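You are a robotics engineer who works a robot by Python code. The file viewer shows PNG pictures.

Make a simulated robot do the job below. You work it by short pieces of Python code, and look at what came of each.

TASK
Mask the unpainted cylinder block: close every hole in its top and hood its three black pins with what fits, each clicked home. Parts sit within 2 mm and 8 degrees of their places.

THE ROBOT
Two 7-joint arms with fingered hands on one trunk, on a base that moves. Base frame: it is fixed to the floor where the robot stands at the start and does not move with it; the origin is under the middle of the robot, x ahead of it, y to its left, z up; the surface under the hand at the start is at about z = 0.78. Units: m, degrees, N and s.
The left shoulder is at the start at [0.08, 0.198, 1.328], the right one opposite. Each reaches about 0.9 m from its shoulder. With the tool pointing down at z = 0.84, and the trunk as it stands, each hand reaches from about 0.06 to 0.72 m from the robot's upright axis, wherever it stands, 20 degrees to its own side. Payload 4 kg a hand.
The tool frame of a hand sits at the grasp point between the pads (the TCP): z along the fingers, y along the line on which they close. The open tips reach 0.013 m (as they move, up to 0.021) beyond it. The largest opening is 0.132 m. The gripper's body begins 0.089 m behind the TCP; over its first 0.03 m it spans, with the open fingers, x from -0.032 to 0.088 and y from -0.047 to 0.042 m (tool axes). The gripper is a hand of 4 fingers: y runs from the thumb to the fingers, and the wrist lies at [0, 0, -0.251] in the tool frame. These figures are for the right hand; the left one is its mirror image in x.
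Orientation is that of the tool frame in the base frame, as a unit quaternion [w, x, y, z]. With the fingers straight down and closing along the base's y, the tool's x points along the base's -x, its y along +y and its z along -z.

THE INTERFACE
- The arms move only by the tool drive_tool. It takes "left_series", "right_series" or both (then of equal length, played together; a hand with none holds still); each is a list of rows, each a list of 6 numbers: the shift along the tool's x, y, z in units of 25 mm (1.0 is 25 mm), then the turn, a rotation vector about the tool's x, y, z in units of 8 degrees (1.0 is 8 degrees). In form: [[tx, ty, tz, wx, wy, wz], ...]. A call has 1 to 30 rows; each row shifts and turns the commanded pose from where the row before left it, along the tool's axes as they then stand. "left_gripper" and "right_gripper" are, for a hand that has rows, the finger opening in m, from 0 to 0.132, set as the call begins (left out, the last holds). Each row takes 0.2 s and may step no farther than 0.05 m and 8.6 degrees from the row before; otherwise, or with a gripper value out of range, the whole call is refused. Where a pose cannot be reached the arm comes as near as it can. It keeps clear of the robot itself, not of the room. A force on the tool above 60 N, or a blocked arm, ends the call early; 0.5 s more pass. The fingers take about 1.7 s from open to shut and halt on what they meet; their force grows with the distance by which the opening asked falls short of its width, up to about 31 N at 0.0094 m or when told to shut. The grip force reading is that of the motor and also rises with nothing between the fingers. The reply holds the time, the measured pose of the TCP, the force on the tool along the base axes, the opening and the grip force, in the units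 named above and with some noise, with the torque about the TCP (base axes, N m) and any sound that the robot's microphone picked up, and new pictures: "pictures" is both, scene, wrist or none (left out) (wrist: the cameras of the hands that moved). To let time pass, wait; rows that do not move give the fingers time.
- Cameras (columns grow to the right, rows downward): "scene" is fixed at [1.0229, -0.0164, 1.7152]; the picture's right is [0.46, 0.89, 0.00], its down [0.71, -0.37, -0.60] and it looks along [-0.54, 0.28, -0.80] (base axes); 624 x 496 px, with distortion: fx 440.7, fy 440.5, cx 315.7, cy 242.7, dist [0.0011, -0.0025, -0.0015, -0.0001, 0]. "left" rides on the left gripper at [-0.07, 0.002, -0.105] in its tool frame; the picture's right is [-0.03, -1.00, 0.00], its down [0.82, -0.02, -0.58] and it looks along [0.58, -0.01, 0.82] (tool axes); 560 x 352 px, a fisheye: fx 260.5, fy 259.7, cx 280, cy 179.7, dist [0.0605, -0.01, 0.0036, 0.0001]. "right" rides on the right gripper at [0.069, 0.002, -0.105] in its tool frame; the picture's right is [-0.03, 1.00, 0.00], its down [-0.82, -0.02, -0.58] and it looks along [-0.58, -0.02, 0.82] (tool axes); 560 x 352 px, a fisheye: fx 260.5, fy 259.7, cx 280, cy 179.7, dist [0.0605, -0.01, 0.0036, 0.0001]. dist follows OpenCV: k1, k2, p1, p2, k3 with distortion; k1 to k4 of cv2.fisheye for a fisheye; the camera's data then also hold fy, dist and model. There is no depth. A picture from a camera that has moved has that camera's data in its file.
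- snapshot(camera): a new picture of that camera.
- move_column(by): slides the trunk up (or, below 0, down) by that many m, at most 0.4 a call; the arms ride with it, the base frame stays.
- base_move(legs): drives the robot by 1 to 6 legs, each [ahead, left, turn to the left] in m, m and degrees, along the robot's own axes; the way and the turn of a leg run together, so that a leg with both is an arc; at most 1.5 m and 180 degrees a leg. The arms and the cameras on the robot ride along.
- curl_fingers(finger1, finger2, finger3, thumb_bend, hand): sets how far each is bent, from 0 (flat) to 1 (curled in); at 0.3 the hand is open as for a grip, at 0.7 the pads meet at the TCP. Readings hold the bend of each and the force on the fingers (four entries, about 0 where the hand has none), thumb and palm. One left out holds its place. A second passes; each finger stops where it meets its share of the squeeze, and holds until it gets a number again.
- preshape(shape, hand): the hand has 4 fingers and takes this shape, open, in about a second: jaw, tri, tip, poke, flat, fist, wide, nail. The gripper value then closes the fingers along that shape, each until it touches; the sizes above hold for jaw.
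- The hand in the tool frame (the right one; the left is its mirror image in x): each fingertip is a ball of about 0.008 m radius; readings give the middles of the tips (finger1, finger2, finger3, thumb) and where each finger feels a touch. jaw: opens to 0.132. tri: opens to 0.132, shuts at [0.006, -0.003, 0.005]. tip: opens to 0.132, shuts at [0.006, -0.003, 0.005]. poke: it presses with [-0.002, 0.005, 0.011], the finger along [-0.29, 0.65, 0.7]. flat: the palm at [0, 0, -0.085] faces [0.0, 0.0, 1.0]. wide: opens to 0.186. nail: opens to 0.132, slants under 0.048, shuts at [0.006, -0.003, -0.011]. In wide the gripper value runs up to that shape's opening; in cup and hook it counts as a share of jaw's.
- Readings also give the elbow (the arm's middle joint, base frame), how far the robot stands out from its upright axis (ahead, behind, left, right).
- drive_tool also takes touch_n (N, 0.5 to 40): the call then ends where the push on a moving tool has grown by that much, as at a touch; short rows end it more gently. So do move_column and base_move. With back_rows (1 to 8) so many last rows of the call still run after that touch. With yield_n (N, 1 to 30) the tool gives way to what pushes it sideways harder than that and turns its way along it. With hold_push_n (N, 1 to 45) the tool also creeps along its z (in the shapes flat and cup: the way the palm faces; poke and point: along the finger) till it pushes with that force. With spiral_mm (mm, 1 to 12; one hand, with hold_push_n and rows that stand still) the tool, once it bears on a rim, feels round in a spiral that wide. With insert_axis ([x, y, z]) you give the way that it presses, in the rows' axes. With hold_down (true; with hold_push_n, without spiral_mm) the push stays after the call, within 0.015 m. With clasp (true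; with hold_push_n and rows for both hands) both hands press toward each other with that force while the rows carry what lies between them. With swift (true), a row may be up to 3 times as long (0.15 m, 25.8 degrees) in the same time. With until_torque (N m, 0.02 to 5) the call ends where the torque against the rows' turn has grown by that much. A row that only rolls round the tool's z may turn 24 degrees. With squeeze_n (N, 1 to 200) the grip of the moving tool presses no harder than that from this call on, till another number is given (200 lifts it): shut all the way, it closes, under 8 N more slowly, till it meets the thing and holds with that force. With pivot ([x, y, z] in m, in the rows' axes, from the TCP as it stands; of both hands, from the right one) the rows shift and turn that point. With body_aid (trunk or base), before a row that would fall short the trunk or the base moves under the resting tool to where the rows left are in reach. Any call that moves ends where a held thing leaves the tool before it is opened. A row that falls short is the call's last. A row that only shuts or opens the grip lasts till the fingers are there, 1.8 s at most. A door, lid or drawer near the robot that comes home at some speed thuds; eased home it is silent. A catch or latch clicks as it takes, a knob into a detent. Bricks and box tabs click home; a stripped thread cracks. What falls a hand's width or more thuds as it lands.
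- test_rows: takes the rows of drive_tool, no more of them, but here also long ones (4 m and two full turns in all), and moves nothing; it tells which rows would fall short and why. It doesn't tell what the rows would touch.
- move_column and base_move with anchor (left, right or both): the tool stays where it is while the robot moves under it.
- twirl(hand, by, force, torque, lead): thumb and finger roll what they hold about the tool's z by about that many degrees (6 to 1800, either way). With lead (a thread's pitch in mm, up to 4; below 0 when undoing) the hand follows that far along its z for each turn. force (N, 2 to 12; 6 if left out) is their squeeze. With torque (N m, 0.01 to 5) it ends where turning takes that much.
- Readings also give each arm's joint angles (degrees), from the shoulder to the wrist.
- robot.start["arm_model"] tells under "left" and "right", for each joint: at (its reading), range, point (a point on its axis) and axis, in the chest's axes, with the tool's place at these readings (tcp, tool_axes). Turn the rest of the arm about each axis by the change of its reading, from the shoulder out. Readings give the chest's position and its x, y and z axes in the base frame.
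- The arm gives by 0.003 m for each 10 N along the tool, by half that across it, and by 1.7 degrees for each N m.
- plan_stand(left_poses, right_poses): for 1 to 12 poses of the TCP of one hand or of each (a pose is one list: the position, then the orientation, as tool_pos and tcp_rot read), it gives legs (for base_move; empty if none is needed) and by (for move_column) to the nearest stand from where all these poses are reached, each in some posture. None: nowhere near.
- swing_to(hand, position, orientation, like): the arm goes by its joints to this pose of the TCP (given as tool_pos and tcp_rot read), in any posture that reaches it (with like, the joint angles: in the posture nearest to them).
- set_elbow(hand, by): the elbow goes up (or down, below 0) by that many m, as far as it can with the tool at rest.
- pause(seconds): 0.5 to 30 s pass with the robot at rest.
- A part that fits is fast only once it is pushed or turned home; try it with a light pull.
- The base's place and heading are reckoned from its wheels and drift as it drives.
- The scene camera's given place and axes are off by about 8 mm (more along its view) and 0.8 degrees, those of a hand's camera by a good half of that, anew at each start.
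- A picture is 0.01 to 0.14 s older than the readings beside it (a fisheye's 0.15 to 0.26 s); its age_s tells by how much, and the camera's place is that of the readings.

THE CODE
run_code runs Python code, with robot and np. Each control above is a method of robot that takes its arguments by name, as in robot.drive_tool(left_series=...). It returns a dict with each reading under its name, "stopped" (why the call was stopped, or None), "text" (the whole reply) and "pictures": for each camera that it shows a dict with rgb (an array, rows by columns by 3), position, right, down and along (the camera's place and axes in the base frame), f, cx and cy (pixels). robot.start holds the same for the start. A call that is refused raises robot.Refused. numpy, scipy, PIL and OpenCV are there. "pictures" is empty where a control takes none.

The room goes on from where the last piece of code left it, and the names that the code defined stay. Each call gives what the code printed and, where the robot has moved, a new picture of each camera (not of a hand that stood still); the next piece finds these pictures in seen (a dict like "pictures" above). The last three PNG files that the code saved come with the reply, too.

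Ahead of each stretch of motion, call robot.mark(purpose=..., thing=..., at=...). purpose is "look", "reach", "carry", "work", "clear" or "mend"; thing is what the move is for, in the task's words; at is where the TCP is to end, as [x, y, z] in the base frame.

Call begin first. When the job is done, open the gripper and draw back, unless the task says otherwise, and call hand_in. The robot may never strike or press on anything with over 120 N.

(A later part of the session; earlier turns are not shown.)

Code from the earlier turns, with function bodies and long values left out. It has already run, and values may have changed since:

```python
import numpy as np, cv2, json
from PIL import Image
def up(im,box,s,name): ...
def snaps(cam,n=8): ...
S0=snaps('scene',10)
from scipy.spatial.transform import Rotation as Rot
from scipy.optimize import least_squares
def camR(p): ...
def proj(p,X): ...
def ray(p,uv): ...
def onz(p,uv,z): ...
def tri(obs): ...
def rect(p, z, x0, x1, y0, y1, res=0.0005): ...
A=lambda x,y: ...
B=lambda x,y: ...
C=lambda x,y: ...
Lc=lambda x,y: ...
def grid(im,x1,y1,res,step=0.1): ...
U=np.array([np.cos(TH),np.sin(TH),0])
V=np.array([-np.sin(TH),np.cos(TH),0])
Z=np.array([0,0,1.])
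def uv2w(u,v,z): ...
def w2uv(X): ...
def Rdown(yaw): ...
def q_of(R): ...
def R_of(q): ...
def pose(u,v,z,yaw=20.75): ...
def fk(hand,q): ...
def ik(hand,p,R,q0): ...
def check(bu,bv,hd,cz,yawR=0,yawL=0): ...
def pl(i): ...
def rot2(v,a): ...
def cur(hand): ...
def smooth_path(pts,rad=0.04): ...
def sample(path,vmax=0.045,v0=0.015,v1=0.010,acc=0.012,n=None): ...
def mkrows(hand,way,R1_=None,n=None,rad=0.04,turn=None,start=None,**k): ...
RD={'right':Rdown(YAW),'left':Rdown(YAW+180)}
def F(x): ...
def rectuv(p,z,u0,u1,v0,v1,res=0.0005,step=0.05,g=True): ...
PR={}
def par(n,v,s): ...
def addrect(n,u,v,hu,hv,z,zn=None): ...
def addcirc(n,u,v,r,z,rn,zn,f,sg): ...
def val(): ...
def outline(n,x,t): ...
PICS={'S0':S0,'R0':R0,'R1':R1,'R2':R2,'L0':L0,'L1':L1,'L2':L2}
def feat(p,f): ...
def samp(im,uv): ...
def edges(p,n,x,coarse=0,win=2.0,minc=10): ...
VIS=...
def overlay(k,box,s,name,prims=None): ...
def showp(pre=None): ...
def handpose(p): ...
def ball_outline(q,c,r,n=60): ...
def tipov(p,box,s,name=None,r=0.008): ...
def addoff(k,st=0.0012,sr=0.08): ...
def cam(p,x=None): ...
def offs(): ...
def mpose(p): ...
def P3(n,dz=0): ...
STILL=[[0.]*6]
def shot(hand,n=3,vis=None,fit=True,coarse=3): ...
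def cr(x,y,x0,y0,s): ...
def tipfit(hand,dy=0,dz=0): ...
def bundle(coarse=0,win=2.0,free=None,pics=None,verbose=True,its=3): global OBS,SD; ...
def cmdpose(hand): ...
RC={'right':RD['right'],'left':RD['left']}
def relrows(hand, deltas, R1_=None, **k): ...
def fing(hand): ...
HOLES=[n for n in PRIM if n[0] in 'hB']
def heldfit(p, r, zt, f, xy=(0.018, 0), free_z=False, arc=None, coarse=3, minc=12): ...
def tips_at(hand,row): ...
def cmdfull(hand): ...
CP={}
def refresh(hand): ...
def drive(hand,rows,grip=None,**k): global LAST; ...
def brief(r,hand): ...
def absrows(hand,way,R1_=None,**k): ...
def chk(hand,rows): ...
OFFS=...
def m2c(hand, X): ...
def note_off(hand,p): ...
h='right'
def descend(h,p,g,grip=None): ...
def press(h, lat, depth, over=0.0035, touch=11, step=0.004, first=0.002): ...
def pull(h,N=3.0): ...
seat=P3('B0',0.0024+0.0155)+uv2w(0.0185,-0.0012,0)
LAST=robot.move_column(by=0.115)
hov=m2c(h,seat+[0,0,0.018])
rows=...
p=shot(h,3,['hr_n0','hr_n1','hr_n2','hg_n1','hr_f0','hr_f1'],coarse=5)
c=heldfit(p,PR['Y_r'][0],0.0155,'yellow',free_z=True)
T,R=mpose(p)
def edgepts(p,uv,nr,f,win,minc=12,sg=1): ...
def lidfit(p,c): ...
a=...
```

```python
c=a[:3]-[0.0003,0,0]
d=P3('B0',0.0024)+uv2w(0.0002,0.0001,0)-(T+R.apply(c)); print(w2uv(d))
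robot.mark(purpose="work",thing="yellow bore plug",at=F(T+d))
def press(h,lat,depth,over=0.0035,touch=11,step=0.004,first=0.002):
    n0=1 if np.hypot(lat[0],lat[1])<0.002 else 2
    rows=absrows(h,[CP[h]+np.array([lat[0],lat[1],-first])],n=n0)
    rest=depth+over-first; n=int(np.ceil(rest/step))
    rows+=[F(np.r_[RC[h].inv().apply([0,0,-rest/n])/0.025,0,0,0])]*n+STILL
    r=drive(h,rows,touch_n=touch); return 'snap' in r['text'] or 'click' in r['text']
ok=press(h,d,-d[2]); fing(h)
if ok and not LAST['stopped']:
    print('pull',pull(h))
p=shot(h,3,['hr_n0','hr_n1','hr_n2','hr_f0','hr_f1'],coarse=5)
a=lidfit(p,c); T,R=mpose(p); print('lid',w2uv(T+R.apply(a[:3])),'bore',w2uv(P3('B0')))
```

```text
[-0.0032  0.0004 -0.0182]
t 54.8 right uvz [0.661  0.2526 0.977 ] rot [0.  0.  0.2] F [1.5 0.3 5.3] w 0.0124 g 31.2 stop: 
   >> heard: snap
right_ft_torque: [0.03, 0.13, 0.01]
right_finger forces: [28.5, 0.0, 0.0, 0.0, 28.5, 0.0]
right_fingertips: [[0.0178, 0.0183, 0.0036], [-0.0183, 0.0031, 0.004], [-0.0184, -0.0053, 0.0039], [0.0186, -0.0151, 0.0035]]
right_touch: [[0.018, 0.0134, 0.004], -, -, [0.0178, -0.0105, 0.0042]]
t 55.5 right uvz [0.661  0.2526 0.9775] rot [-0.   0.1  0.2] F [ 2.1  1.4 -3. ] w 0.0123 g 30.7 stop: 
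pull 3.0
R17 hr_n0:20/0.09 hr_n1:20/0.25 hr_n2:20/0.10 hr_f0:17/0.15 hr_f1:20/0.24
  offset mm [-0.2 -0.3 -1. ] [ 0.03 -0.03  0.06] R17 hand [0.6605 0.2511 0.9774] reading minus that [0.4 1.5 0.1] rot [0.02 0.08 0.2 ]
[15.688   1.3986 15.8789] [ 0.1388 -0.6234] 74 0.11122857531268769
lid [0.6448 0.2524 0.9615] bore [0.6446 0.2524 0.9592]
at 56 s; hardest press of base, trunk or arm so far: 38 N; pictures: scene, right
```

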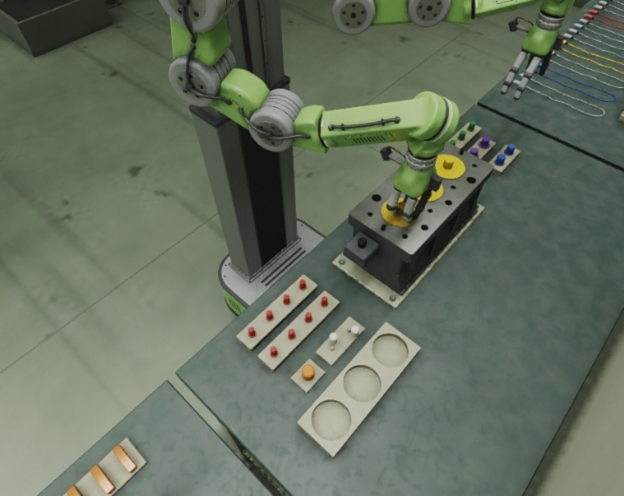

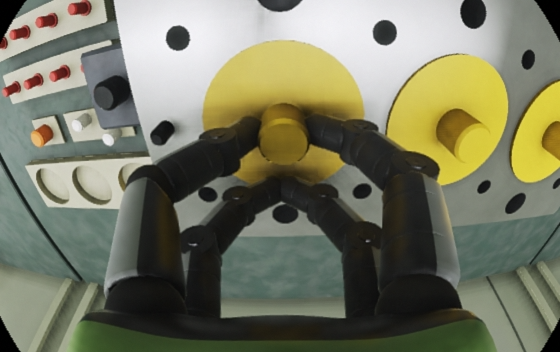

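```python
VIS['R16']=['hr_n0','hr_n1','hr_n2','yrack','orack','rrack2']; VIS['R17']=['hr_n0','hr_n1','hr_n2','hr_f0','yrack','orack','rrack2']
pl_=shot('left',3,['prack','brack','grack'],coarse=5)
bundle(coarse=2,verbose=False,its=2); bundle(its=2); showp(['right','left','deck','B','h','rr','low','orack','wrack'])
def onplane_tool(p,uv,axis,val_):
    q=cam(p); T,R=mpose(p); o=R.inv().apply(q['position']-T); d=R.inv().apply(ray(q,uv)); t=(val_-o[axis])/d[:,axis]; return o+d*t[:,None]
print(onplane_tool(PICS['R5'],[[188,139],[384,129],[118,182],[447,170]],0,0.027)*1000)
print(onplane_tool(PICS['R6'],[[215,134],[358,125],[133,172],[425,163]],0,0.027)*1000)
print(onplane_tool(PICS['R5'],[[189,199],[371,194]],0,-0.009)*1000)
up(PICS['R16']['rgb'],(0,0,210,170),6,'a.png')
```

```text
L18 prack:72/0.12 brack:72/0.09 grack:32/0.06
  offset mm [-0.4  0.6  0.1] [0.01 0.02 0.03] L18 hand [0.6508 0.8015 1.0379] reading minus that [-1.2 -0.3 -1.4] rot [-0.14  0.22 -0.14]
S0 yrack:72/0.05 wrack:70/0.07 orack:72/0.06 rrack2:72/0.08 rrack1:69/0.07 grack:36/0.25 prack:56/0.26 brack:60/0.10 Y0:48/0.08 Y1:48/0.09 Y2:48/0.08 B0:48/0.05 B1:48/0.05 B2:48/0.09 hr_n0:20/0.05 hr_n1:20/0.06 hr_n2:20/0.05 hr_n3:20/0.09 hr_f0:20/0.08 hr_f1:20/0.11 hr_f2:20/0.05 hr_f3:20/0.06 hb_n0:20/0.08 hg_n2:20/0.03 hg_f0:20/0.09 hg_f1:20/0.05 hb_f2:20/0.07 plate:38/0.13 hg_n1:20/0.12
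R0 yrack:64/0.11 wrack:67/0.07 orack:72/0.13 rrack1:27/0.08 rrack2:72/0.07 Y0:48/0.11 Y1:41/0.12 Y2:22/0.09 plate:10/0.15
R1 yrack:67/0.06 wrack:46/0.14 orack:27/0.12 Y0:46/0.12 Y1:48/0.09 Y2:48/0.08 plate:24/0.13
R2 yrack:61/0.10 wrack:35/0.12 orack:30/0.19 Y0:45/0.08 Y1:31/0.11 Y2:48/0.12
L0 grack:52/0.08 hg_n1:20/0.06
L1 grack:72/0.07 prack:41/0.06 plate:10/0.15
L2 grack:32/0.09 prack:72/0.07 brack:70/0.10 plate:17/0.13
R3 yrack:56/0.09 Y0:42/0.11 Y1:36/0.18 Y2:48/0.11 wrack:27/0.12
L4 prack:72/0.07 brack:65/0.09 plate:13/0.08
R5 yrack:36/0.06 Y1:33/0.21 Y2:24/0.10
R6 yrack:42/0.09 Y1:37/0.18 Y2:25/0.08
R7 B0:48/0.07 B1:40/0.04 hr_n1:20/0.06 hr_n2:20/0.11 hr_n3:20/0.09 hr_f0:20/0.08 hr_f1:20/0.06 hg_n1:20/0.07 hg_f0:20/0.08 prack:67/0.07 brack:65/0.06
R8 B0:35/0.06 B1:38/0.07 hr_n1:20/0.04 hr_n2:20/0.07 hr_n3:20/0.08 hr_f0:20/0.05 hr_f1:20/0.04
R9 B0:30/0.07 B1:39/0.08 hr_n1:20/0.10 hr_n2:20/0.07 hr_n3:20/0.08 hr_f0:20/0.11 hr_f1:20/0.10
R10 B0:30/0.04 B1:39/0.03 hr_n1:20/0.05 hr_n2:20/0.10 hr_n3:20/0.09 hr_f0:20/0.07 hr_f1:20/0.07
R11 B0:30/0.06 B1:39/0.07 hr_n1:20/0.05 hr_n2:20/0.09 hr_n3:20/0.11 hr_f0:20/0.08 hr_f1:20/0.03
R12 yrack:57/0.14 Y1:37/0.09 Y2:35/0.16
R13 B0:40/0.07 hr_n0:20/0.05 hr_n1:20/0.11 hr_n2:20/0.10 hr_n3:20/0.08 hr_f0:20/0.07 hb_n0:13/0.07
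R14 B0:40/0.06 hr_n0:20/0.06 hr_n1:20/0.07 hr_n2:20/0.08 hr_n3:19/0.09 hr_f0:20/0.05
R15 yrack:60/0.09 Y2:39/0.09
R16 hr_n0:20/0.09 hr_n1:20/0.12 hr_n2:20/0.09 yrack:52/0.13 orack:64/0.08 rrack2:48/0.07
R17 hr_n0:20/0.12 hr_n1:20/0.07 hr_n2:20/0.09 hr_f0:17/0.14 yrack:51/0.15 orack:64/0.08 rrack2:45/0.08
L18 prack:72/0.12 brack:72/0.09 grack:32/0.07
right_t0 0.37±0.20; right_r0 0.03±0.06; right_t1 3.31±0.20; right_r1 -0.44±0.05; right_t2 -5.87±0.20; right_r2 0.30±0.06; left_t0 0.85±0.29; left_r0 -0.31±0.13; left_t1 1.30±0.29; left_r1 -0.31±0.11; left_t2 -7.06±0.29; left_r2 0.62±0.10; wrack_u 698.45±0.60; wrack_v -12.78±0.59; wrack_hu 23.77±0.11; wrack_hv 60.06±0.16; low_z 787.12±0.63; orack_u 698.18±0.70; orack_v -122.82±0.69; orack_hu 23.64±0.08; orack_hv 30.01±0.14; rrack2_u 613.58±0.64; rrack2_v -56.50±0.64; rrack2_hu 24.29±0.09; rrack2_hv 112.69±0.28; rr_z 799.47±0.70; rrack1_u 543.45±0.70; rrack1_v -56.16±0.68; rrack1_hu 24.40±0.22; rrack1_hv 112.68±0.32; B0_u 644.92±0.42; B0_v 252.35±0.43; B_r 39.93±0.09; deck_z 959.99±0.45; B1_u 645.21±0.41; B1_v 352.53±0.40; B2_u 645.50±0.57; B2_v 452.45±0.64; hr_n0_u 596.72±0.42; hr_n0_v 202.51±0.48; hr_r 6.37±0.04; hr_n1_u 597.02±0.40; hr_n1_v 302.60±0.41; hr_n2_u 597.33±0.40; hr_n2_v 402.77±0.42; hr_n3_u 597.65±0.44; hr_n3_v 502.88±0.50; hr_f0_u 692.65±0.47; hr_f0_v 202.16±0.48; hr_f1_u 693.01±0.45; hr_f1_v 302.33±0.42; hr_f2_u 693.32±0.69; hr_f2_v 401.96±0.75; hr_f3_u 693.59±0.74; hr_f3_v 502.24±0.83; hb_n0_u 576.83±0.47; hb_n0_v 252.56±0.46; hb_r 11.00±20.00; hg_n1_u 579.14±0.42; hg_n1_v 352.70±0.44; hg_r 8.00±20.00; hg_n2_u 579.39±0.73; hg_n2_v 452.68±0.81; hg_f0_u 710.84±0.51; hg_f0_v 252.23±0.51; hg_f1_u 711.16±0.66; hg_f1_v 351.97±0.73; hb_f2_u 713.58±0.70; hb_f2_v 451.89±0.79; hg_n1_r 8.82±0.09; hg_n2_r 8.71±0.43; hg_f0_r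 8.76±0.18; hg_f1_r 8.52±0.39; hb_n0_r 11.84±0.16; hb_f2_r 11.80±0.41; right_hb -0.59±0.14; left_hb -0.21±0.38
[[ 27.     -35.958  -21.577 ]
 [ 27.      43.1891 -17.1139]
 [ 27.     -52.4352 -50.1981]
 [ 27.      55.2168 -48.2517]]
[[ 27.     -25.4465 -18.3652]
 [ 27.      32.9877 -13.2329]
 [ 27.     -49.3682 -44.4788]
 [ 27.      48.8516 -43.828 ]]
[[ -9.     -46.1565 -15.0199]
 [ -9.      44.0791 -14.5817]]
at 56 s; hardest press of base, trunk or arm so far: 38 N; pictures: a.png
```

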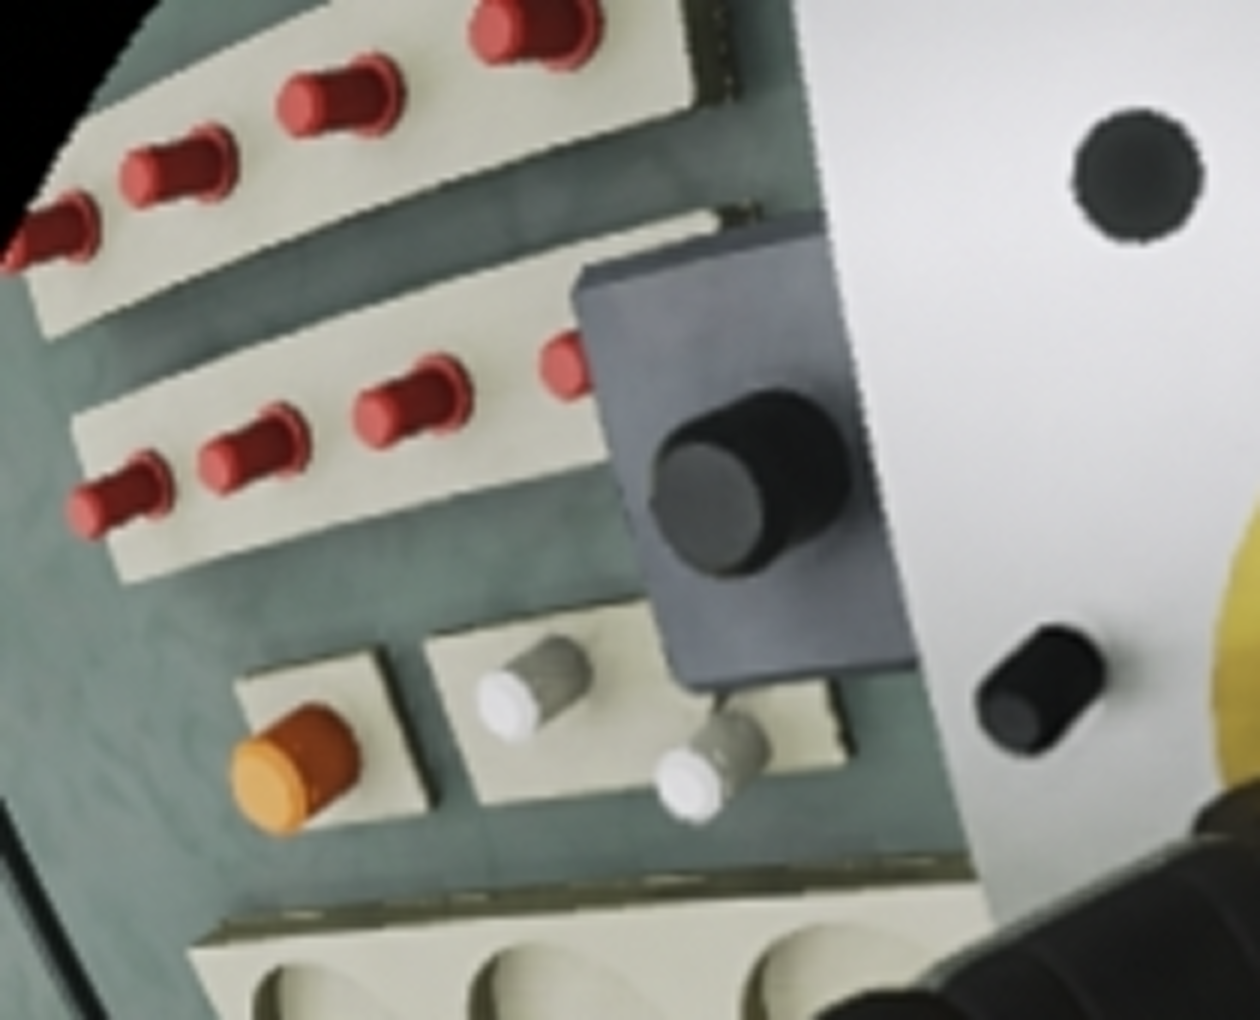

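```python
from scipy.spatial import ConvexHull
_T=np.linspace(0,2*np.pi,40,endpoint=False); _C=np.stack([np.cos(_T),np.sin(_T),0*_T],1)
def parts(q,o,M):
    # o: dict with x,y,z (foot of the axis), a,b (tilt), r,H,c (knob), rf,hf (flange); M=(origin, 3x3 axes; third = up the axis)
    O,Ax=M; Rt=Rot.from_rotvec([o.get('a',0),o.get('b',0),0]).as_matrix(); out=[]
    c=o.get('c',0.001); L=[[(o.get('r0',o['r']),0),(o['r'],o['H']-c),(o['r']-c,o['H'])]]
    if o.get('rf'): L.append([(o['rf'],0),(o['rf'],o['hf'])])
    if o.get('rs'): L.append([(o['rs'],0),(o['rs'],-o['hs'])])
    piv=np.array([0,0,o.get('piv',0)])
    for prof in L:
        X=np.vstack([_C*r/np.cos(np.pi/80)+[0,0,z] for r,z in prof]); X=(X-piv)@Rt.T+piv+[o['x'],o['y'],o['z']]
        uv=proj(q,O+X@Ax.T); out.append(ConvexHull(uv))
    return out
def sdist(hs,e): return np.min([(e@h_.equations[:,:2].T+h_.equations[:,2]).max(1) for h_ in hs],0)
def silpts(hs):
    P_=[];N_=[]
    for i,h_ in enumerate(hs):
        v=h_.points[h_.vertices]; v=np.vstack([v,v[:1]]); s=np.r_[0,np.cumsum(np.linalg.norm(np.diff(v,axis=0),axis=1))]
        t=np.arange(0,s[-1],1.2); f=lambda t:np.stack([np.interp(t%s[-1],s,v[:,k]) for k in(0,1)],1)
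        pp=f(t); tg=f(t+0.8)-f(t-0.8); nr=np.stack([tg[:,1],-tg[:,0]],1); nr/=np.linalg.norm(nr,axis=1)[:,None]
        if np.mean(np.sum(nr*(pp-v.mean(0)),1))<0: nr=-nr
        ok=np.ones(len(pp),bool)
        if len(hs)>1: ok=sdist([g_ for j,g_ in enumerate(hs) if j!=i],pp)>0.6
        P_.append(pp[ok]);N_.append(nr[ok])
    return np.vstack(P_),np.vstack(N_)
WORLD=(np.zeros(3),np.array([U,V,Z]).T)
def toolM(p):
    T,R=mpose(p); return T,R.as_matrix()@np.diag([1,-1,-1.])   # x as tool x, y = -tool y, z = -tool z
def objfit(pics,o,free,f,sg=1,frame='world',coarse=4,minc=10,dark=55,quiet=False,prior=None,mask=None):
    o=dict(o); qs=[cam(p) for p in pics]; Ms=[WORLD if frame=='world' else toolM(p) for p in pics]; o0=dict(o)
    for it,win in enumerate((2,2,1.5,1.25)):
        E=[]
        for p,q,M in zip(pics,qs,Ms):
            uv,nr=silpts(parts(q,o,M)); H_,W_=p['rgb'].shape[:2]
            ok=(uv[:,0]>2)&(uv[:,0]<W_-3)&(uv[:,1]>2)&(uv[:,1]<H_-3); uv,nr=uv[ok],nr[ok]
            if it==0 and coarse and len(uv):
                im=feat(p,f)*sg; g_=np.arange(-coarse,coarse+.1,1.); best=-1e9
                for a in g_:
                    for b in g_:
                        w=uv+[a,b]; s=np.clip(samp(im,w-nr)-samp(im,w+nr),-15,50).mean()-0.02*(a*a+b*b)
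                        if s>best: best,sh=s,np.array([a,b])
                uv=uv+sh
            e,good,lo=edgepts(p,uv,nr,f,win,minc,sg); good&=lo>dark
            if mask is not None: good&=mask(p,e)
            E.append(e[good])
        def res(a):
            oo=dict(o,**dict(zip(free,a)))
            r_=[sdist(parts(q,oo,M),e) for q,M,e in zip(qs,Ms,E) if len(e)]
            if prior: r_.append(np.array([(oo[k]-o0[k])/s*0.3 for k,s in prior.items()]))
            return np.concatenate(r_)
        s=least_squares(res,[o.get(k,0) for k in free],x_scale=[0.02 if k in 'ab' else 0.001 for k in free],loss='cauchy',f_scale=0.35 if it else 1.5,diff_step=None)
        o.update(zip(free,s.x))
    o['_res']=np.median(abs(s.fun)); o['_n']=[len(e) for e in E]; o['_E']=E
    if not quiet: print(' '.join('%s=%.2f'%(k,np.degrees(o[k]) if k in 'ab' else o[k]*1000) for k in free),'n',o['_n'],'res %.2f'%o['_res'])
    return o
def objov(p,o,frame='world',s=8,half=40,name=None):
    q=cam(p); hs=parts(q,o,WORLD if frame=='world' else toolM(p)); uv,_=silpts(hs); c=uv.mean(0).round().astype(int)
    pad=cv2.copyMakeBorder(p['rgb'],100,100,100,100,cv2.BORDER_CONSTANT); x0,y0=c-half
    im=cv2.resize(pad[y0+100:y0+100+2*half,x0+100:x0+100+2*half],None,fx=s,fy=s,interpolation=cv2.INTER_CUBIC); im=(255*(im/255.)**0.75).astype(np.uint8)
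    for a in (uv-[x0,y0]+.5)*s-.5: cv2.circle(im,(int(round(a[0])),int(round(a[1]))),1,(0,255,255),-1)
    if name: Image.fromarray(im).save(name)
    return im
x=val(); PP=lambda *k:[PICS[a] for a in k]
RED=dict(r=0.0065,H=0.022,c=0.001,rf=0.009,hf=0.002,z=x['rr_z'])
reds={}
for i in range(3):
    reds[(2,i)]=objfit(PP('R0','R16','R17'),dict(RED,x=x['rrack2_u'],y=x['rrack2_v']+(i-1.5)*0.0565),['x','y','r','H','rf'],'red')
WH=dict(r=0.0085,H=0.026,c=0.0012,z=x['low_z'])
w1=objfit(PP('R0','R1','R16','R17'),dict(WH,x=0.688,y=-0.026),['x','y','r','H'],'white',coarse=6,minc=6)
w2=objfit(PP('R0','R1','R2','R3','R16'),dict(WH,x=0.713,y=0.018),['x','y','r','H'],'white',coarse=6,minc=6)
orr=objfit(PP('R0','R1','R16','R17'),dict(r=0.0145,H=0.028,c=0.002,z=x['low_z'],x=0.698,y=-0.123),['x','y','r','H','c'],'orange')
PIN=dict(r=0.005,H=0.016,c=0.001,z=x['deck_z'])
pin0=objfit(PP('R13','R14','R16','R17'),dict(PIN,x=0.6448,y=0.187),['x','y','r','H'],'lum',-1,coarse=8,dark=110)
pin1=objfit(PP('R7','R8','R9','R13','R14'),dict(PIN,x=0.6457,y=0.518),['x','y','r','H'],'lum',-1,coarse=8,dark=110)
Image.fromarray(np.vstack([np.hstack([objov(PICS['R16'],o_,s=7,half=24) for o_ in (reds[(2,1)],w1,w2,orr)]),np.hstack([objov(PICS[k],o_,s=7,half=24) for k,o_ in (('R16',pin0),('R7',pin1),('R0',w1),('R3',w2))])])).save('a.png')
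```

```text
x=613.26 y=-140.78 r=6.46 H=26.08 rf=8.44 n [29, 40, 40] res 0.17
x=613.43 y=-85.01 r=6.38 H=25.52 rf=8.82 n [34, 43, 44] res 0.17
x=613.63 y=-28.97 r=6.45 H=25.66 rf=8.84 n [36, 46, 46] res 0.22
x=686.47 y=-30.22 r=6.24 H=37.39 n [23, 19, 21, 19] res 0.38
x=713.69 y=19.45 r=8.28 H=27.86 n [23, 16, 45, 63, 20] res 0.26
x=698.12 y=-123.39 r=12.08 H=25.61 c=-2.07 n [54, 49, 55, 57] res 0.15
x=644.63 y=186.37 r=4.74 H=13.26 n [49, 41, 56, 59] res 0.11
x=645.67 y=518.67 r=4.80 H=13.09 n [54, 60, 64, 18, 7] res 0.09
at 56 s; hardest press of base, trunk or arm so far: 38 N; pictures: a.png
```

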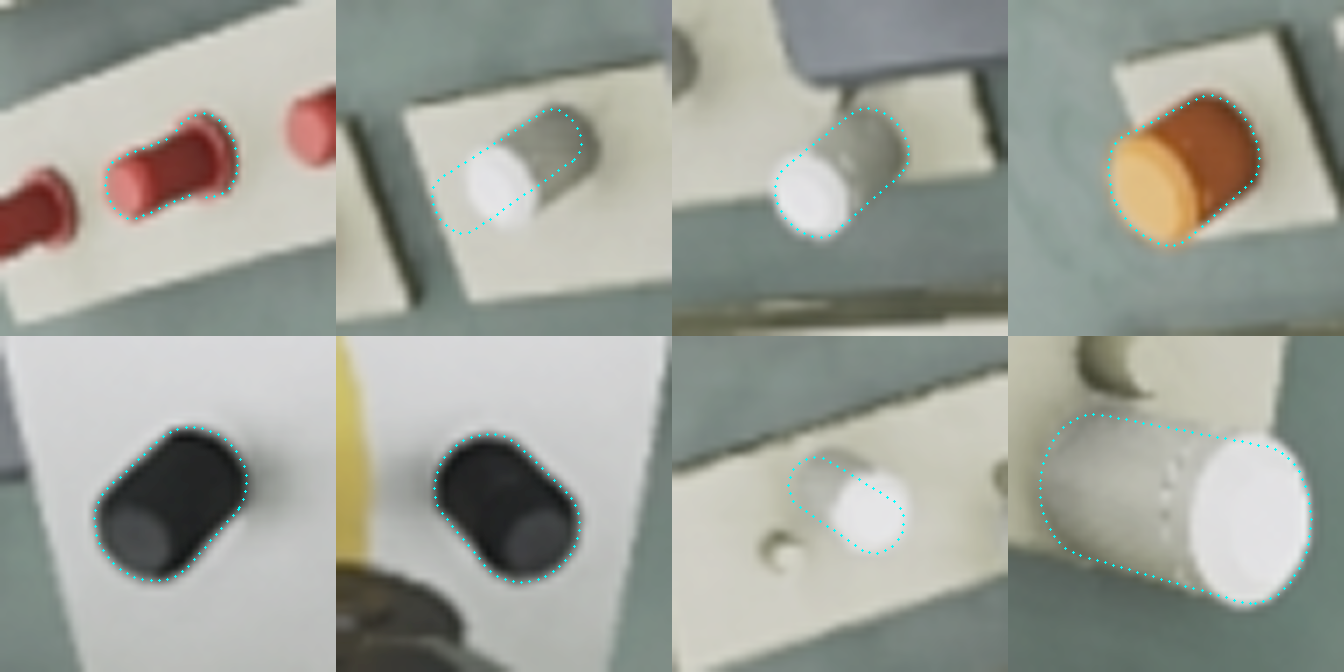

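```python
R16=PICS['R16']
print('boss',w2uv(tri([(cam(S0),A(122,708)),(cam(R16),cr(578,280,0,0,6))])[0]),w2uv(tri([(cam(S0),A(219,776)),(cam(R16),cr(690,692,0,0,6))])[0]),'pin top',w2uv(tri([(cam(S0),A(212,678)),(cam(R16),cr(708,507,0,0,6))])[0]))
RED=dict(r=0.0064,H=0.0255,c=0.001,rf=0.0088,hf=0.002,z=x['rr_z'])
def redpos(row,i): x=val(); return uv2w(x[f'rrack{row}_u']+(i-1.5)*0.00018,x[f'rrack{row}_v']+(i-1.5)*0.056,x['rr_z'])
GX=0.0186
def gtcp(h,foot,dz,R=None):  # TCP for a knob whose foot is at foot
    R=R or RD[h]; return foot+[0,0,dz]-R.apply([GX*(1 if h=='right' else -1),0,0])
GZ=0.0205
g=gtcp(h,redpos(2,3),GZ); hov=m2c(h,g+[0,0,0.030])
robot.mark(purpose="clear",thing="yellow bore plug",at=F(CP[h]+[0,0,0.04]))
drive(h,STILL,0.034)
rows=absrows(h,[CP[h]+[0,0,0.05],np.r_[hov[:2],1.03],hov],RD[h],rad=0.05,v0=0.012,v1=0.006,acc=0.01)+STILL*3
chk(h,rows); robot.mark(purpose="reach",thing="red plug",at=F(g)); drive(h,rows)
p=shot(h,3,['rrack2','wrack','orack'],coarse=5); note_off(h,p)
f_=w2uv(redpos(2,3)); o=objfit([p],dict(RED,x=f_[0],y=f_[1]),['x','y'],'red'); print(f_); objov(p,o,name='a.png')
```

```text
boss [0.5963 0.1135 0.9258] [0.653  0.1135 0.9259] pin top [0.6249 0.14   0.9469]
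t 57.0 right uvz [0.6604 0.2519 0.9788] rot [-0.1 -0.   0.2] F [0.2 0.6 0.5] w 0.035 g 0.1 stop: 
t 60.7 right uvz [0.6329 0.0294 0.8506] rot [-0.1 -0.   0.2] F [-0.6  0.4  0. ] w 0.0346 g 0.2 stop: 
R19 rrack2:60/0.11 wrack:43/0.26 orack:24/0.49
  offset mm [ 0.5 -0.2  1.3] [-0.01 -0.04  0.01] R19 hand [0.6315 0.0281 0.8514] reading minus that [ 1.4  1.2 -0.8] rot [0.03 0.09 0.25]
  model-cmd mm [-1.3 -1.5  1.5]
x=613.64 y=27.60 n [77] res 0.29
[0.6138 0.0275 0.7995]
at 61 s; hardest press of base, trunk or arm so far: 38 N; pictures: scene, right, a.png
```

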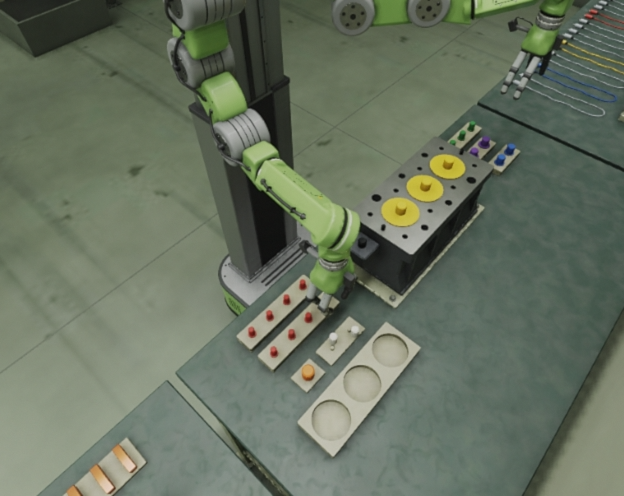

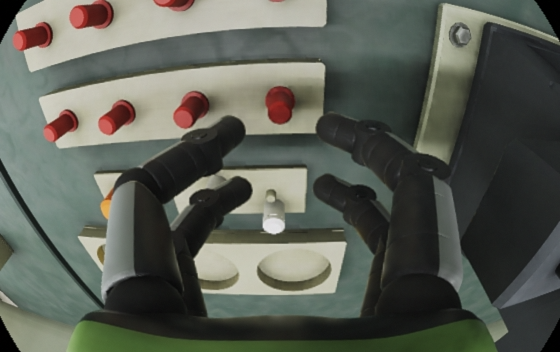

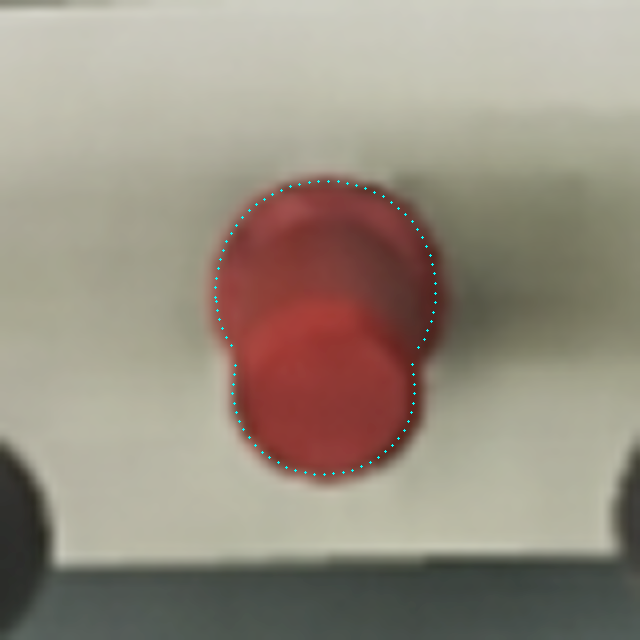

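```python
oo=objfit([p]+PP('R16','R17','R0'),dict(RED,x=0.6137,y=0.0276) if False else dict(RED,x=0.6136,y=-0.0285),['x','y','r','H','rf'],'red')
o=objfit([p],dict(RED,x=f_[0],y=f_[1]),['x','y','r','rf'],'red')
RED.update(r=0.0066,rf=0.009)
foot=uv2w(o['x'],o['y'],o['z']); g=gtcp(h,foot,GZ)
descend(h,p,g)
p=shot(h,3,['rrack2','wrack'],coarse=5); note_off(h,p)
o=objfit([p],dict(RED,x=GX,y=0,z=-GZ),['x','y'],'red',frame='tool'); print('foot by rack',mpose(p)[1].inv().apply(foot-mpose(p)[0])*1000)
objov(p,o,'tool',name='a.png')
```

```text
x=613.74 y=-29.02 r=6.48 H=25.42 rf=9.09 n [79, 46, 47, 36] res 0.17
x=614.10 y=27.70 r=6.30 rf=9.43 n [88] res 0.13
t 61.8 right uvz [0.6328 0.0278 0.8205] rot [-0.1 -0.   0.2] F [0.6 0.1 0.3] w 0.0346 g 0.0 stop: 
R20 rrack2:56/0.10 wrack:36/0.30
  offset mm [0.9 0.7 0.9] [-0.02 -0.    0.1 ] R20 hand [0.6327 0.0272 0.8219] reading minus that [ 0.1  0.6 -1.4] rot [-0.08  0.07  0.2 ]
  model-cmd mm [-1.3 -2.   3.4]
x=19.71 y=-0.70 n [94] res 0.23
foot by rack [18.5212  0.5561 22.4352]
at 62 s; hardest press of base, trunk or arm so far: 38 N; pictures: scene, right, a.png
```

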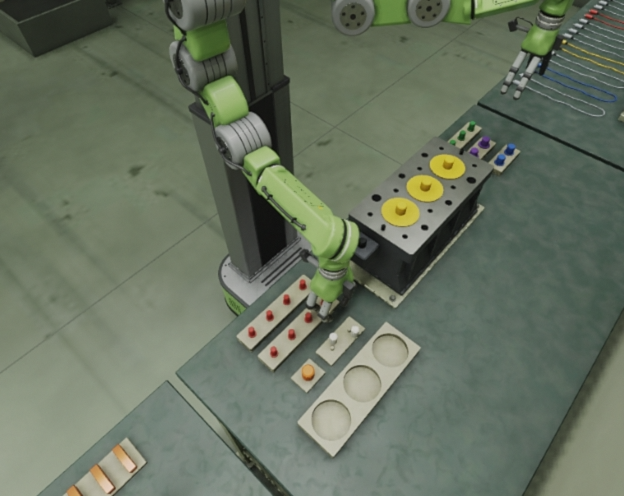

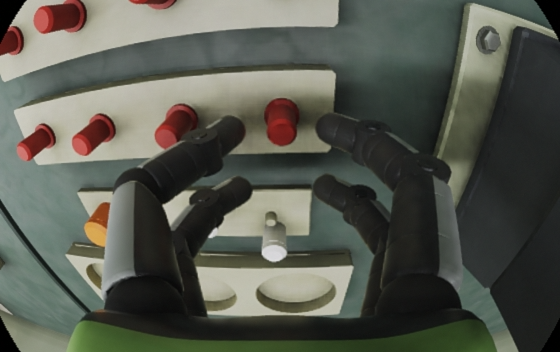

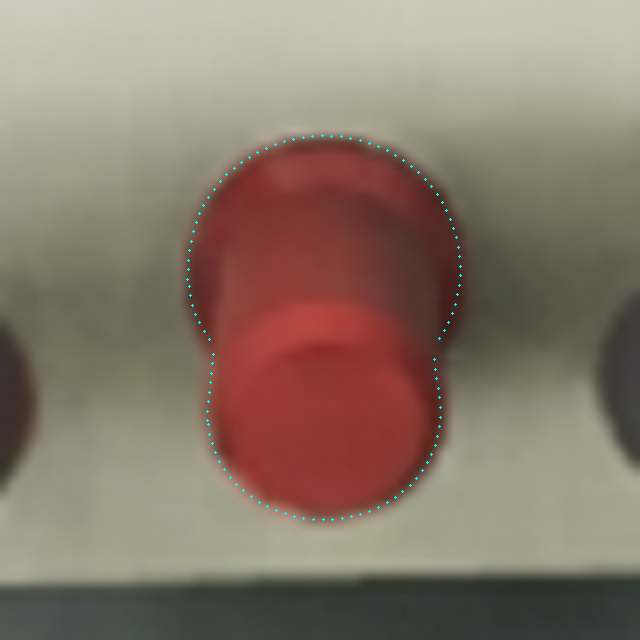

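```python
OFFS[h].pop()
def close(h,sq=17):
    global LAST
    drive(h,STILL*3,0.0,squeeze_n=sq)
    for i in range(3):
        ff=LAST[h+'_finger forces']
        if min(ff[0],ff[4])>0.55*sq: break
        LAST=robot.pause(seconds=0.5); brief(LAST,h)
    fing(h); ff=LAST[h+'_finger forces']
    assert min(ff[0],ff[4])>0.4*sq,'no grip'
close(h)
p=shot(h,3,['rrack2','wrack'],coarse=3); note_off(h,p)
zt=mpose(p)[1].inv().apply(foot-mpose(p)[0]); print('foot by rack',zt*1000)
HELD=objfit([p],dict(RED,x=GX,y=0,z=-zt[2],piv=0.015),['x','y'],'red',frame='tool',dark=45)
o2=objfit([p],HELD,['x','y','a','b'],'red',frame='tool',dark=45)
objov(p,HELD,'tool',name='a.png')
```

```text
t 63.7 right uvz [0.6331 0.0279 0.8207] rot [-0.1 -0.   0.2] F [-0.6  0.9 -0.1] w 0.0072 g 14.2 stop: 
t 64.2 right uvz [0.6331 0.0279 0.8207] rot [-0.1 -0.   0.2] F [ 0.2  0.5 -0.3] w 0.0072 g 16.6 stop: 
right_ft_torque: [-0.01, -0.02, 0.01]
right_finger forces: [12.6, 0.0, 0.0, 0.1, 12.6, 0.0]
right_fingertips: [[0.0185, 0.0131, 0.0044], [-0.0178, 0.0053, 0.0042], [-0.0178, -0.0042, 0.0044], [0.0189, -0.0107, 0.0037]]
right_touch: [[0.0185, 0.0081, 0.004], -, -, [0.0184, -0.0061, 0.0045]]
R21 rrack2:56/0.13 wrack:20/0.25
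  offset mm [ 0.7  0.7 -1.1] [0.01 0.   0.08] R21 hand [0.6328 0.0274 0.8199] reading minus that [0.3 0.6 0.8] rot [-0.04  0.02  0.2 ]
  model-cmd mm [-1.2 -1.9  1.5]
foot by rack [18.6611  0.4232 20.4836]
x=19.24 y=-0.74 n [65] res 0.20
x=19.27 y=-0.81 a=0.54 b=0.86 n [63] res 0.16
at 64 s; hardest press of base, trunk or arm so far: 38 N; pictures: scene, right, a.png
```

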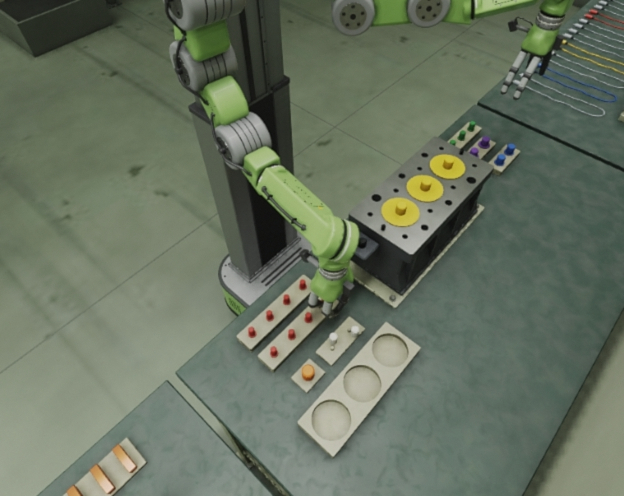

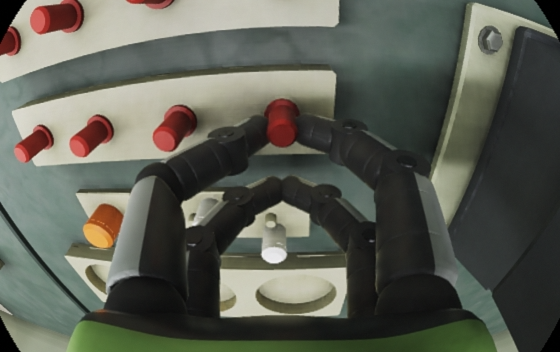

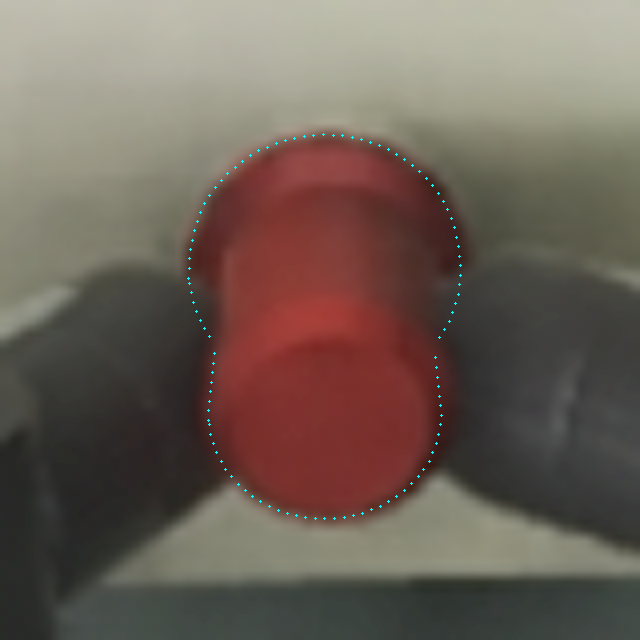

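```python
def heldpt(o,dz=0):   # point on the part's axis, dz above its foot, in the tool frame
    piv=np.array([0,0,o.get('piv',0)]); X=Rot.from_rotvec([o.get('a',0),o.get('b',0),0]).apply(np.array([0,0,dz])-piv)+piv+[o['x'],o['y'],o['z']]
    return X*[1,-1,-1]
ZC=1.032
def carry(h,o,target,R=None,above=0.020,thing='red plug',via=None):
    R=R or RD[h]; seat=target-R.apply(heldpt(o)); hov=m2c(h,seat+[0,0,above]); a=w2uv(CP[h]); b=w2uv(hov)
    side=0.06 if h=='right' else 0.64
    v1=a[1]+np.clip(side-a[1],-0.10,0.10)*0.0
    way=[CP[h]+[0,0,0.06],uv2w(max(a[0],0.5*(a[0]+b[0]),0.62),(min if h=='right' else max)(side,a[1]+(0.15 if h=='right' else -0.15)),ZC+0.012)]
    way+= (via or [])+[np.r_[hov[:2],ZC+0.004],hov]
    rows=absrows(h,way,R,rad=0.035,v0=0.008,v1=0.005,acc=0.009)+STILL*2
    chk(h,rows); robot.mark(purpose="carry",thing=thing,at=F(seat)); drive(h,rows)
carry(h,HELD,P3('hr_f3')); fing(h)
p=shot(h,3); overlay(p,(0,0,560,250),2.5,'a.png',HOLES)
```

```text
t 68.7 right uvz [0.7123 0.5031 1.0018] rot [-0.1 -0.   0.2] F [ 0.1 -0.7 -0.1] w 0.0066 g 16.8 stop: 
right_ft_torque: [-0.04, -0.01, -0.01]
right_finger forces: [14.0, 0.0, 0.1, 0.0, 14.0, 0.0]
right_fingertips: [[0.0181, 0.012, 0.0035], [-0.0178, 0.0053, 0.0042], [-0.0178, -0.0042, 0.0044], [0.0189, -0.0107, 0.0037]]
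right_touch: [[0.0187, 0.0069, 0.0041], -, -, [0.019, -0.0059, 0.0044]]
R22 hand [0.7133 0.5025 1.0012] reading minus that [-1.   0.5  0.6] rot [-0.1   0.05  0.23]
at 69 s; hardest press of base, trunk or arm so far: 38 N; pictures: scene, right, a.png
```

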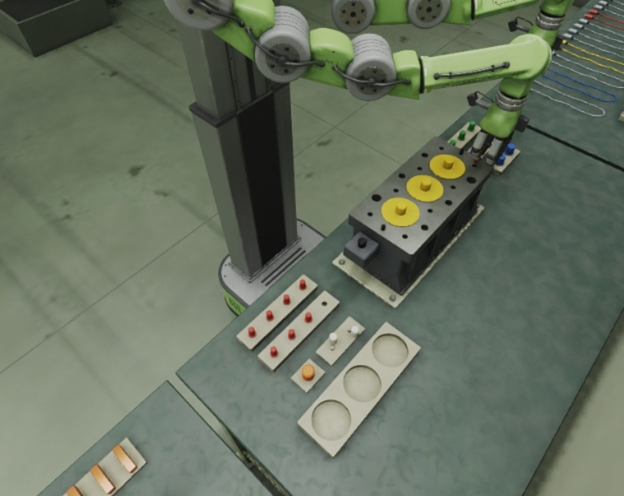

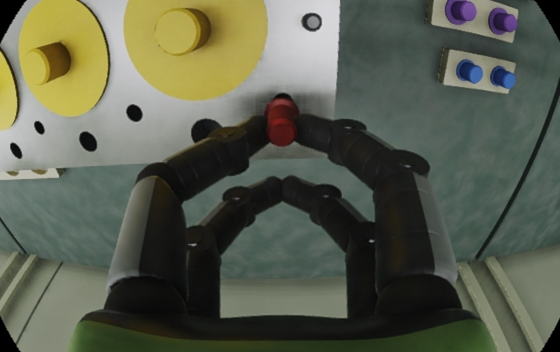

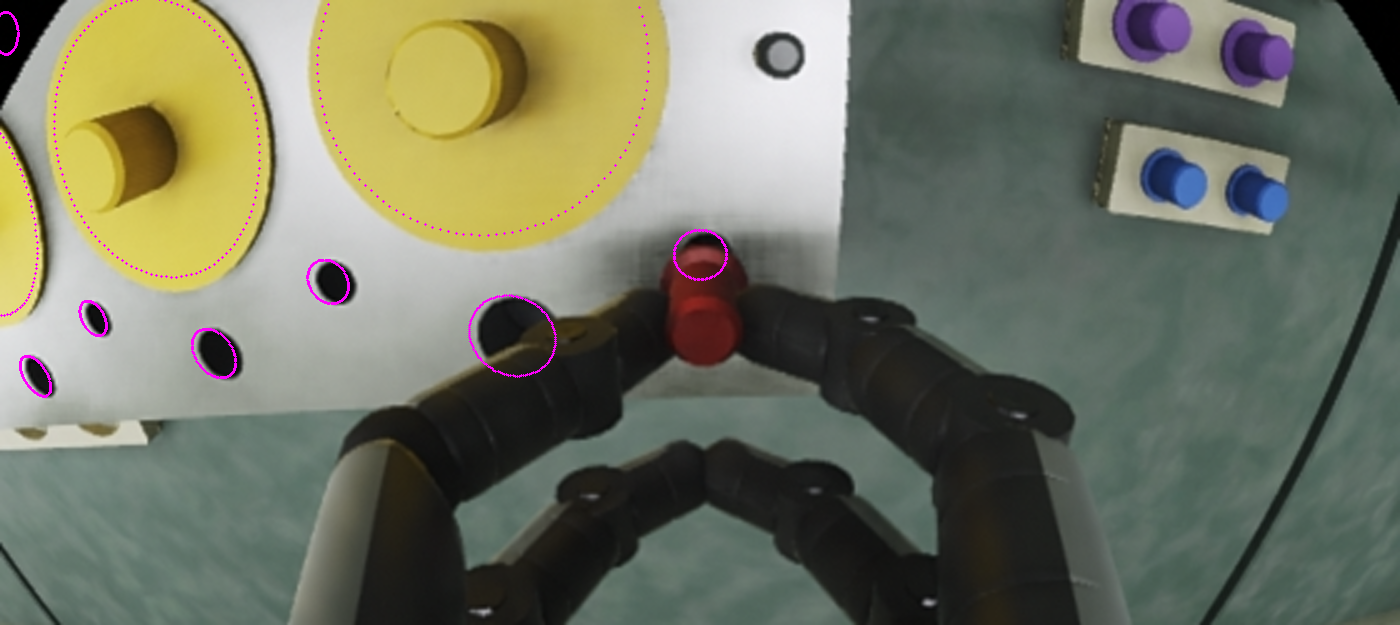

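```python
x=val()
PAT={'B0':(0,-100),'B1':(0,0),'B2':(0,100),'hb_n0':(-68.2,-100),'hb_f2':(68.2,100),'hg_n1':(-66,0),'hg_n2':(-66,100),'hg_f0':(66,-100),'hg_f1':(66,0)}
for i in range(4): PAT[f'hr_n{i}']=(-48,-150+100*i); PAT[f'hr_f{i}']=(48,-150+100*i)
good=['B0','B1','hr_n0','hr_n1','hr_n2','hr_n3','hr_f0','hr_f1','hg_n1','hg_f0']
zz=np.array([complex(*PAT[n])/1000 for n in good]); ww=np.array([complex(x[n+'_u'],x[n+'_v']) for n in good])
(aa,bb),*_=np.linalg.lstsq(np.stack([zz,np.ones_like(zz)],1),ww,rcond=None); print(abs(aa),np.degrees(np.angle(aa)),bb,np.round((aa*zz+bb-ww)*1000,2))
def blk(a,b): w=aa*complex(a,b)/1000+bb; return w.real,w.imag
for n,(a,b) in PAT.items():
    u_,v_=blk(a,b); print(n,'%.2f %.2f'%((u_-x[n+'_u'])*1000,(v_-x[n+'_v'])*1000),end='; ')
    PR[n+'_u']=[u_,u_,0.00005]; PR[n+'_v']=[v_,v_,0.00005]
for i in range(3):
    u_,v_=blk(0,100*(i-1)); addcirc(f'YS{i}',u_,v_,0.043,x['deck_z']+0.0024,'Y_r','ys_z','yellow',1); PR[f'YS{i}_u'][2]=PR[f'YS{i}_v'][2]=0.0004
VIS['R13']+=['YS2'];VIS['R14']+=['YS2'];VIS['R16']+=['YS1','YS2'];VIS['R17']+=['YS1','YS2']
k=p['key']; addoff(k,0.002,0.1); VIS[k]=['YS1','YS2','hr_f1','hr_f2','hg_f1','hg_f0','brack']
fr=[f'pic{k}_{a}{i}' for a in 'tr' for i in range(3)]
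bundle(coarse=4,free=fr,pics=[k],verbose=False)
bundle(its=2,verbose=False); bundle(free=fr,pics=[k]); print(); showp(['YS','ys','deck','right'])
print(blk(0,-166),blk(0,166))
o=objfit([p],HELD,['x','y','a','b'],'red',frame='tool',dark=0); o1=objfit([p],HELD,['x','y'],'red',frame='tool',dark=0)
T,R=mpose(p); print(w2uv(T),'foot',w2uv(T+R.apply(heldpt(o))),'tip',w2uv(T+R.apply(heldpt(o,-0.01))),'hole',w2uv(P3('hr_f3')))
im=objov(p,o,'tool',s=10,half=32); im2=overlay(p,(250,85,314,149),10,None,['hr_f3']); Image.fromarray(np.hstack([im,im2])).save('a.png')
```

```text
1.0010295428375053 -0.19428657787528938 (0.6451934426183136+0.3525146178044185j) [-0.06+0.06j -0.01-0.01j -0.09+0.02j -0.04+0.03j -0.02-0.04j  0.01-0.05j  0.08+0.04j  0.06-0.03j -0.01+0.04j  0.08-0.04j]
B0 -0.06 0.06; B1 -0.01 -0.01; B2 0.03 0.17; hb_n0 -0.24 0.08; hb_f2 0.22 0.49; hg_n1 -0.01 0.04; hg_n2 0.08 0.16; hg_f0 0.08 -0.04; hg_f1 0.10 0.32; hr_n0 -0.09 0.02; hr_f0 0.08 0.04; hr_n1 -0.04 0.03; hr_f1 0.06 -0.03; hr_n2 -0.02 -0.04; hr_f2 0.09 0.44; hr_n3 0.01 -0.05; hr_f3 0.16 0.26; R22 YS1:31/0.05 YS2:30/0.19 hr_f1:20/0.12 hr_f2:20/0.09 hg_f1:20/0.07 hg_f0:20/0.05 brack:65/0.07

right_t0 0.37±0.00; right_r0 0.03±0.00; right_t1 3.33±0.00; right_r1 -0.45±0.00; right_t2 -5.85±0.00; right_r2 0.29±0.00; deck_z 959.88±0.00; right_hb -0.61±0.00; YS0_u 644.85±0.00; YS0_v 252.41±0.00; ys_z 962.59±0.00; YS1_u 645.23±0.00; YS1_v 352.48±0.00; YS2_u 645.46±0.00; YS2_v 452.62±0.00
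(np.float64(0.6446299680534222), np.float64(0.1863446690486628)) (np.float64(0.6457569171832049), np.float64(0.5186845665601743))
x=19.59 y=-0.73 a=0.79 b=0.09 n [90] res 0.23
x=19.57 y=-0.60 n [83] res 0.18
[0.7127 0.5013 1.002 ] foot [0.6931 0.5017 0.9816] tip [0.6931 0.5015 0.9716] hole [0.6938 0.5025 0.9599]
at 69 s; hardest press of base, trunk or arm so far: 38 N; pictures: a.png
```

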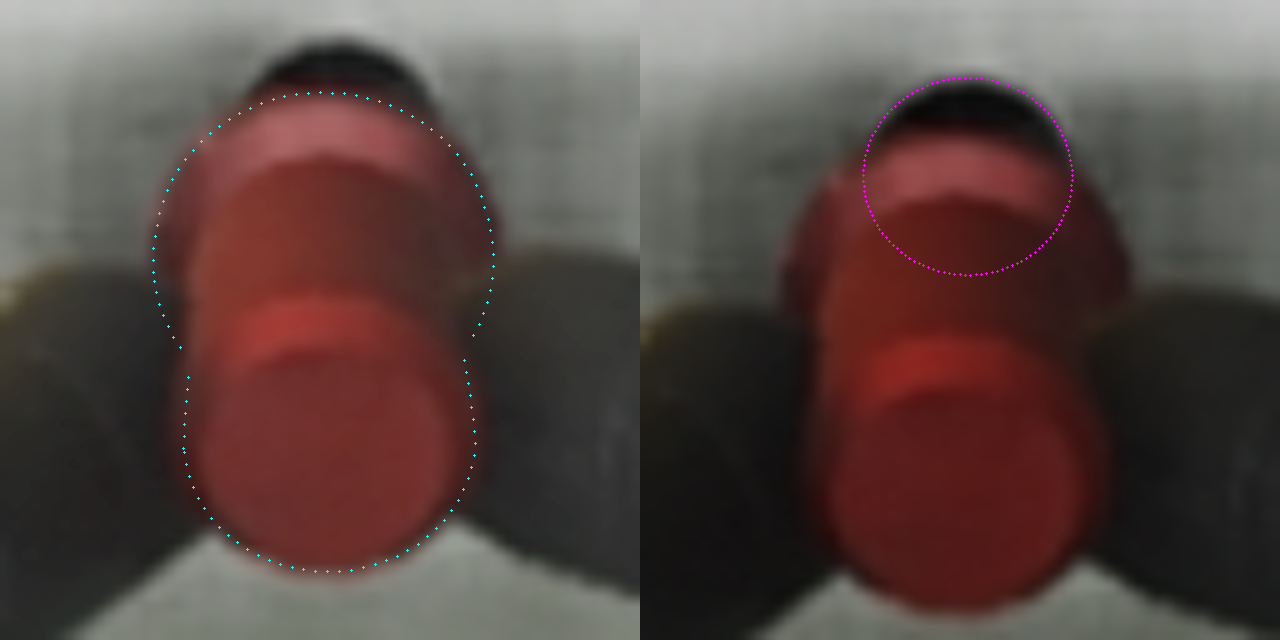

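```python
d=P3('hr_f3')-(T+R.apply(heldpt(o1))); print(w2uv(d)*1000)
robot.mark(purpose="work",thing="red plug",at=F(T+d))
ok=press(h,d,-d[2],touch=10); fing(h)
if ok and not LAST['stopped']:
    print('pull',pull(h))
p=shot(h,3,['YS1','YS2','hr_f1','hr_f2','hg_f1','hg_f0','brack'],coarse=4); note_off(h,p)
o=objfit([p],HELD,['x','y','a','b'],'red',frame='tool',dark=0); T,R=mpose(p); print('foot',w2uv(T+R.apply(heldpt(o))),'hole',w2uv(P3('hr_f3')))
objov(p,o,'tool',s=10,half=32,name='a.png')
```

```text
[  0.652    0.7483 -21.7071]
t 70.5 right uvz [0.7139 0.503  0.9789] rot [-0.   0.1  0.2] F [1.2 1.1 4. ] w 0.0066 g 17.1 stop: 
   >> heard: snap
right_ft_torque: [-0.05, 0.08, 0.0]
right_finger forces: [15.2, 0.1, 0.1, 0.0, 14.7, 0.1]
right_fingertips: [[0.0181, 0.012, 0.0035], [-0.0178, 0.0053, 0.0042], [-0.0178, -0.0042, 0.0044], [0.0189, -0.0107, 0.0037]]
right_touch: [[0.0193, 0.0072, 0.0041], -, -, [0.0188, -0.006, 0.0039]]
t 71.2 right uvz [0.7139 0.5031 0.9794] rot [-0.1 -0.   0.2] F [ 0.2  0.  -1.3] w 0.0065 g 16.2 stop: 
pull 1.3
R23 YS1:20/0.12 YS2:29/0.16 hr_f1:20/0.12 hr_f2:20/0.07 hg_f1:20/0.10 brack:64/0.07
  offset mm [-0.1  0.4  0.3] [ 0.02  0.04 -0.03] R23 hand [0.7139 0.502  0.9788] reading minus that [0.1 1.1 0.6] rot [-0.05  0.1   0.16]
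  model-cmd mm [ 0.1 -0.6 -0.2]
x=19.52 y=-0.64 a=0.74 b=0.52 n [86] res 0.10
foot [0.6945 0.5023 0.9584] hole [0.6938 0.5025 0.9599]
at 71 s; hardest press of base, trunk or arm so far: 38 N; pictures: scene, right, a.png
```

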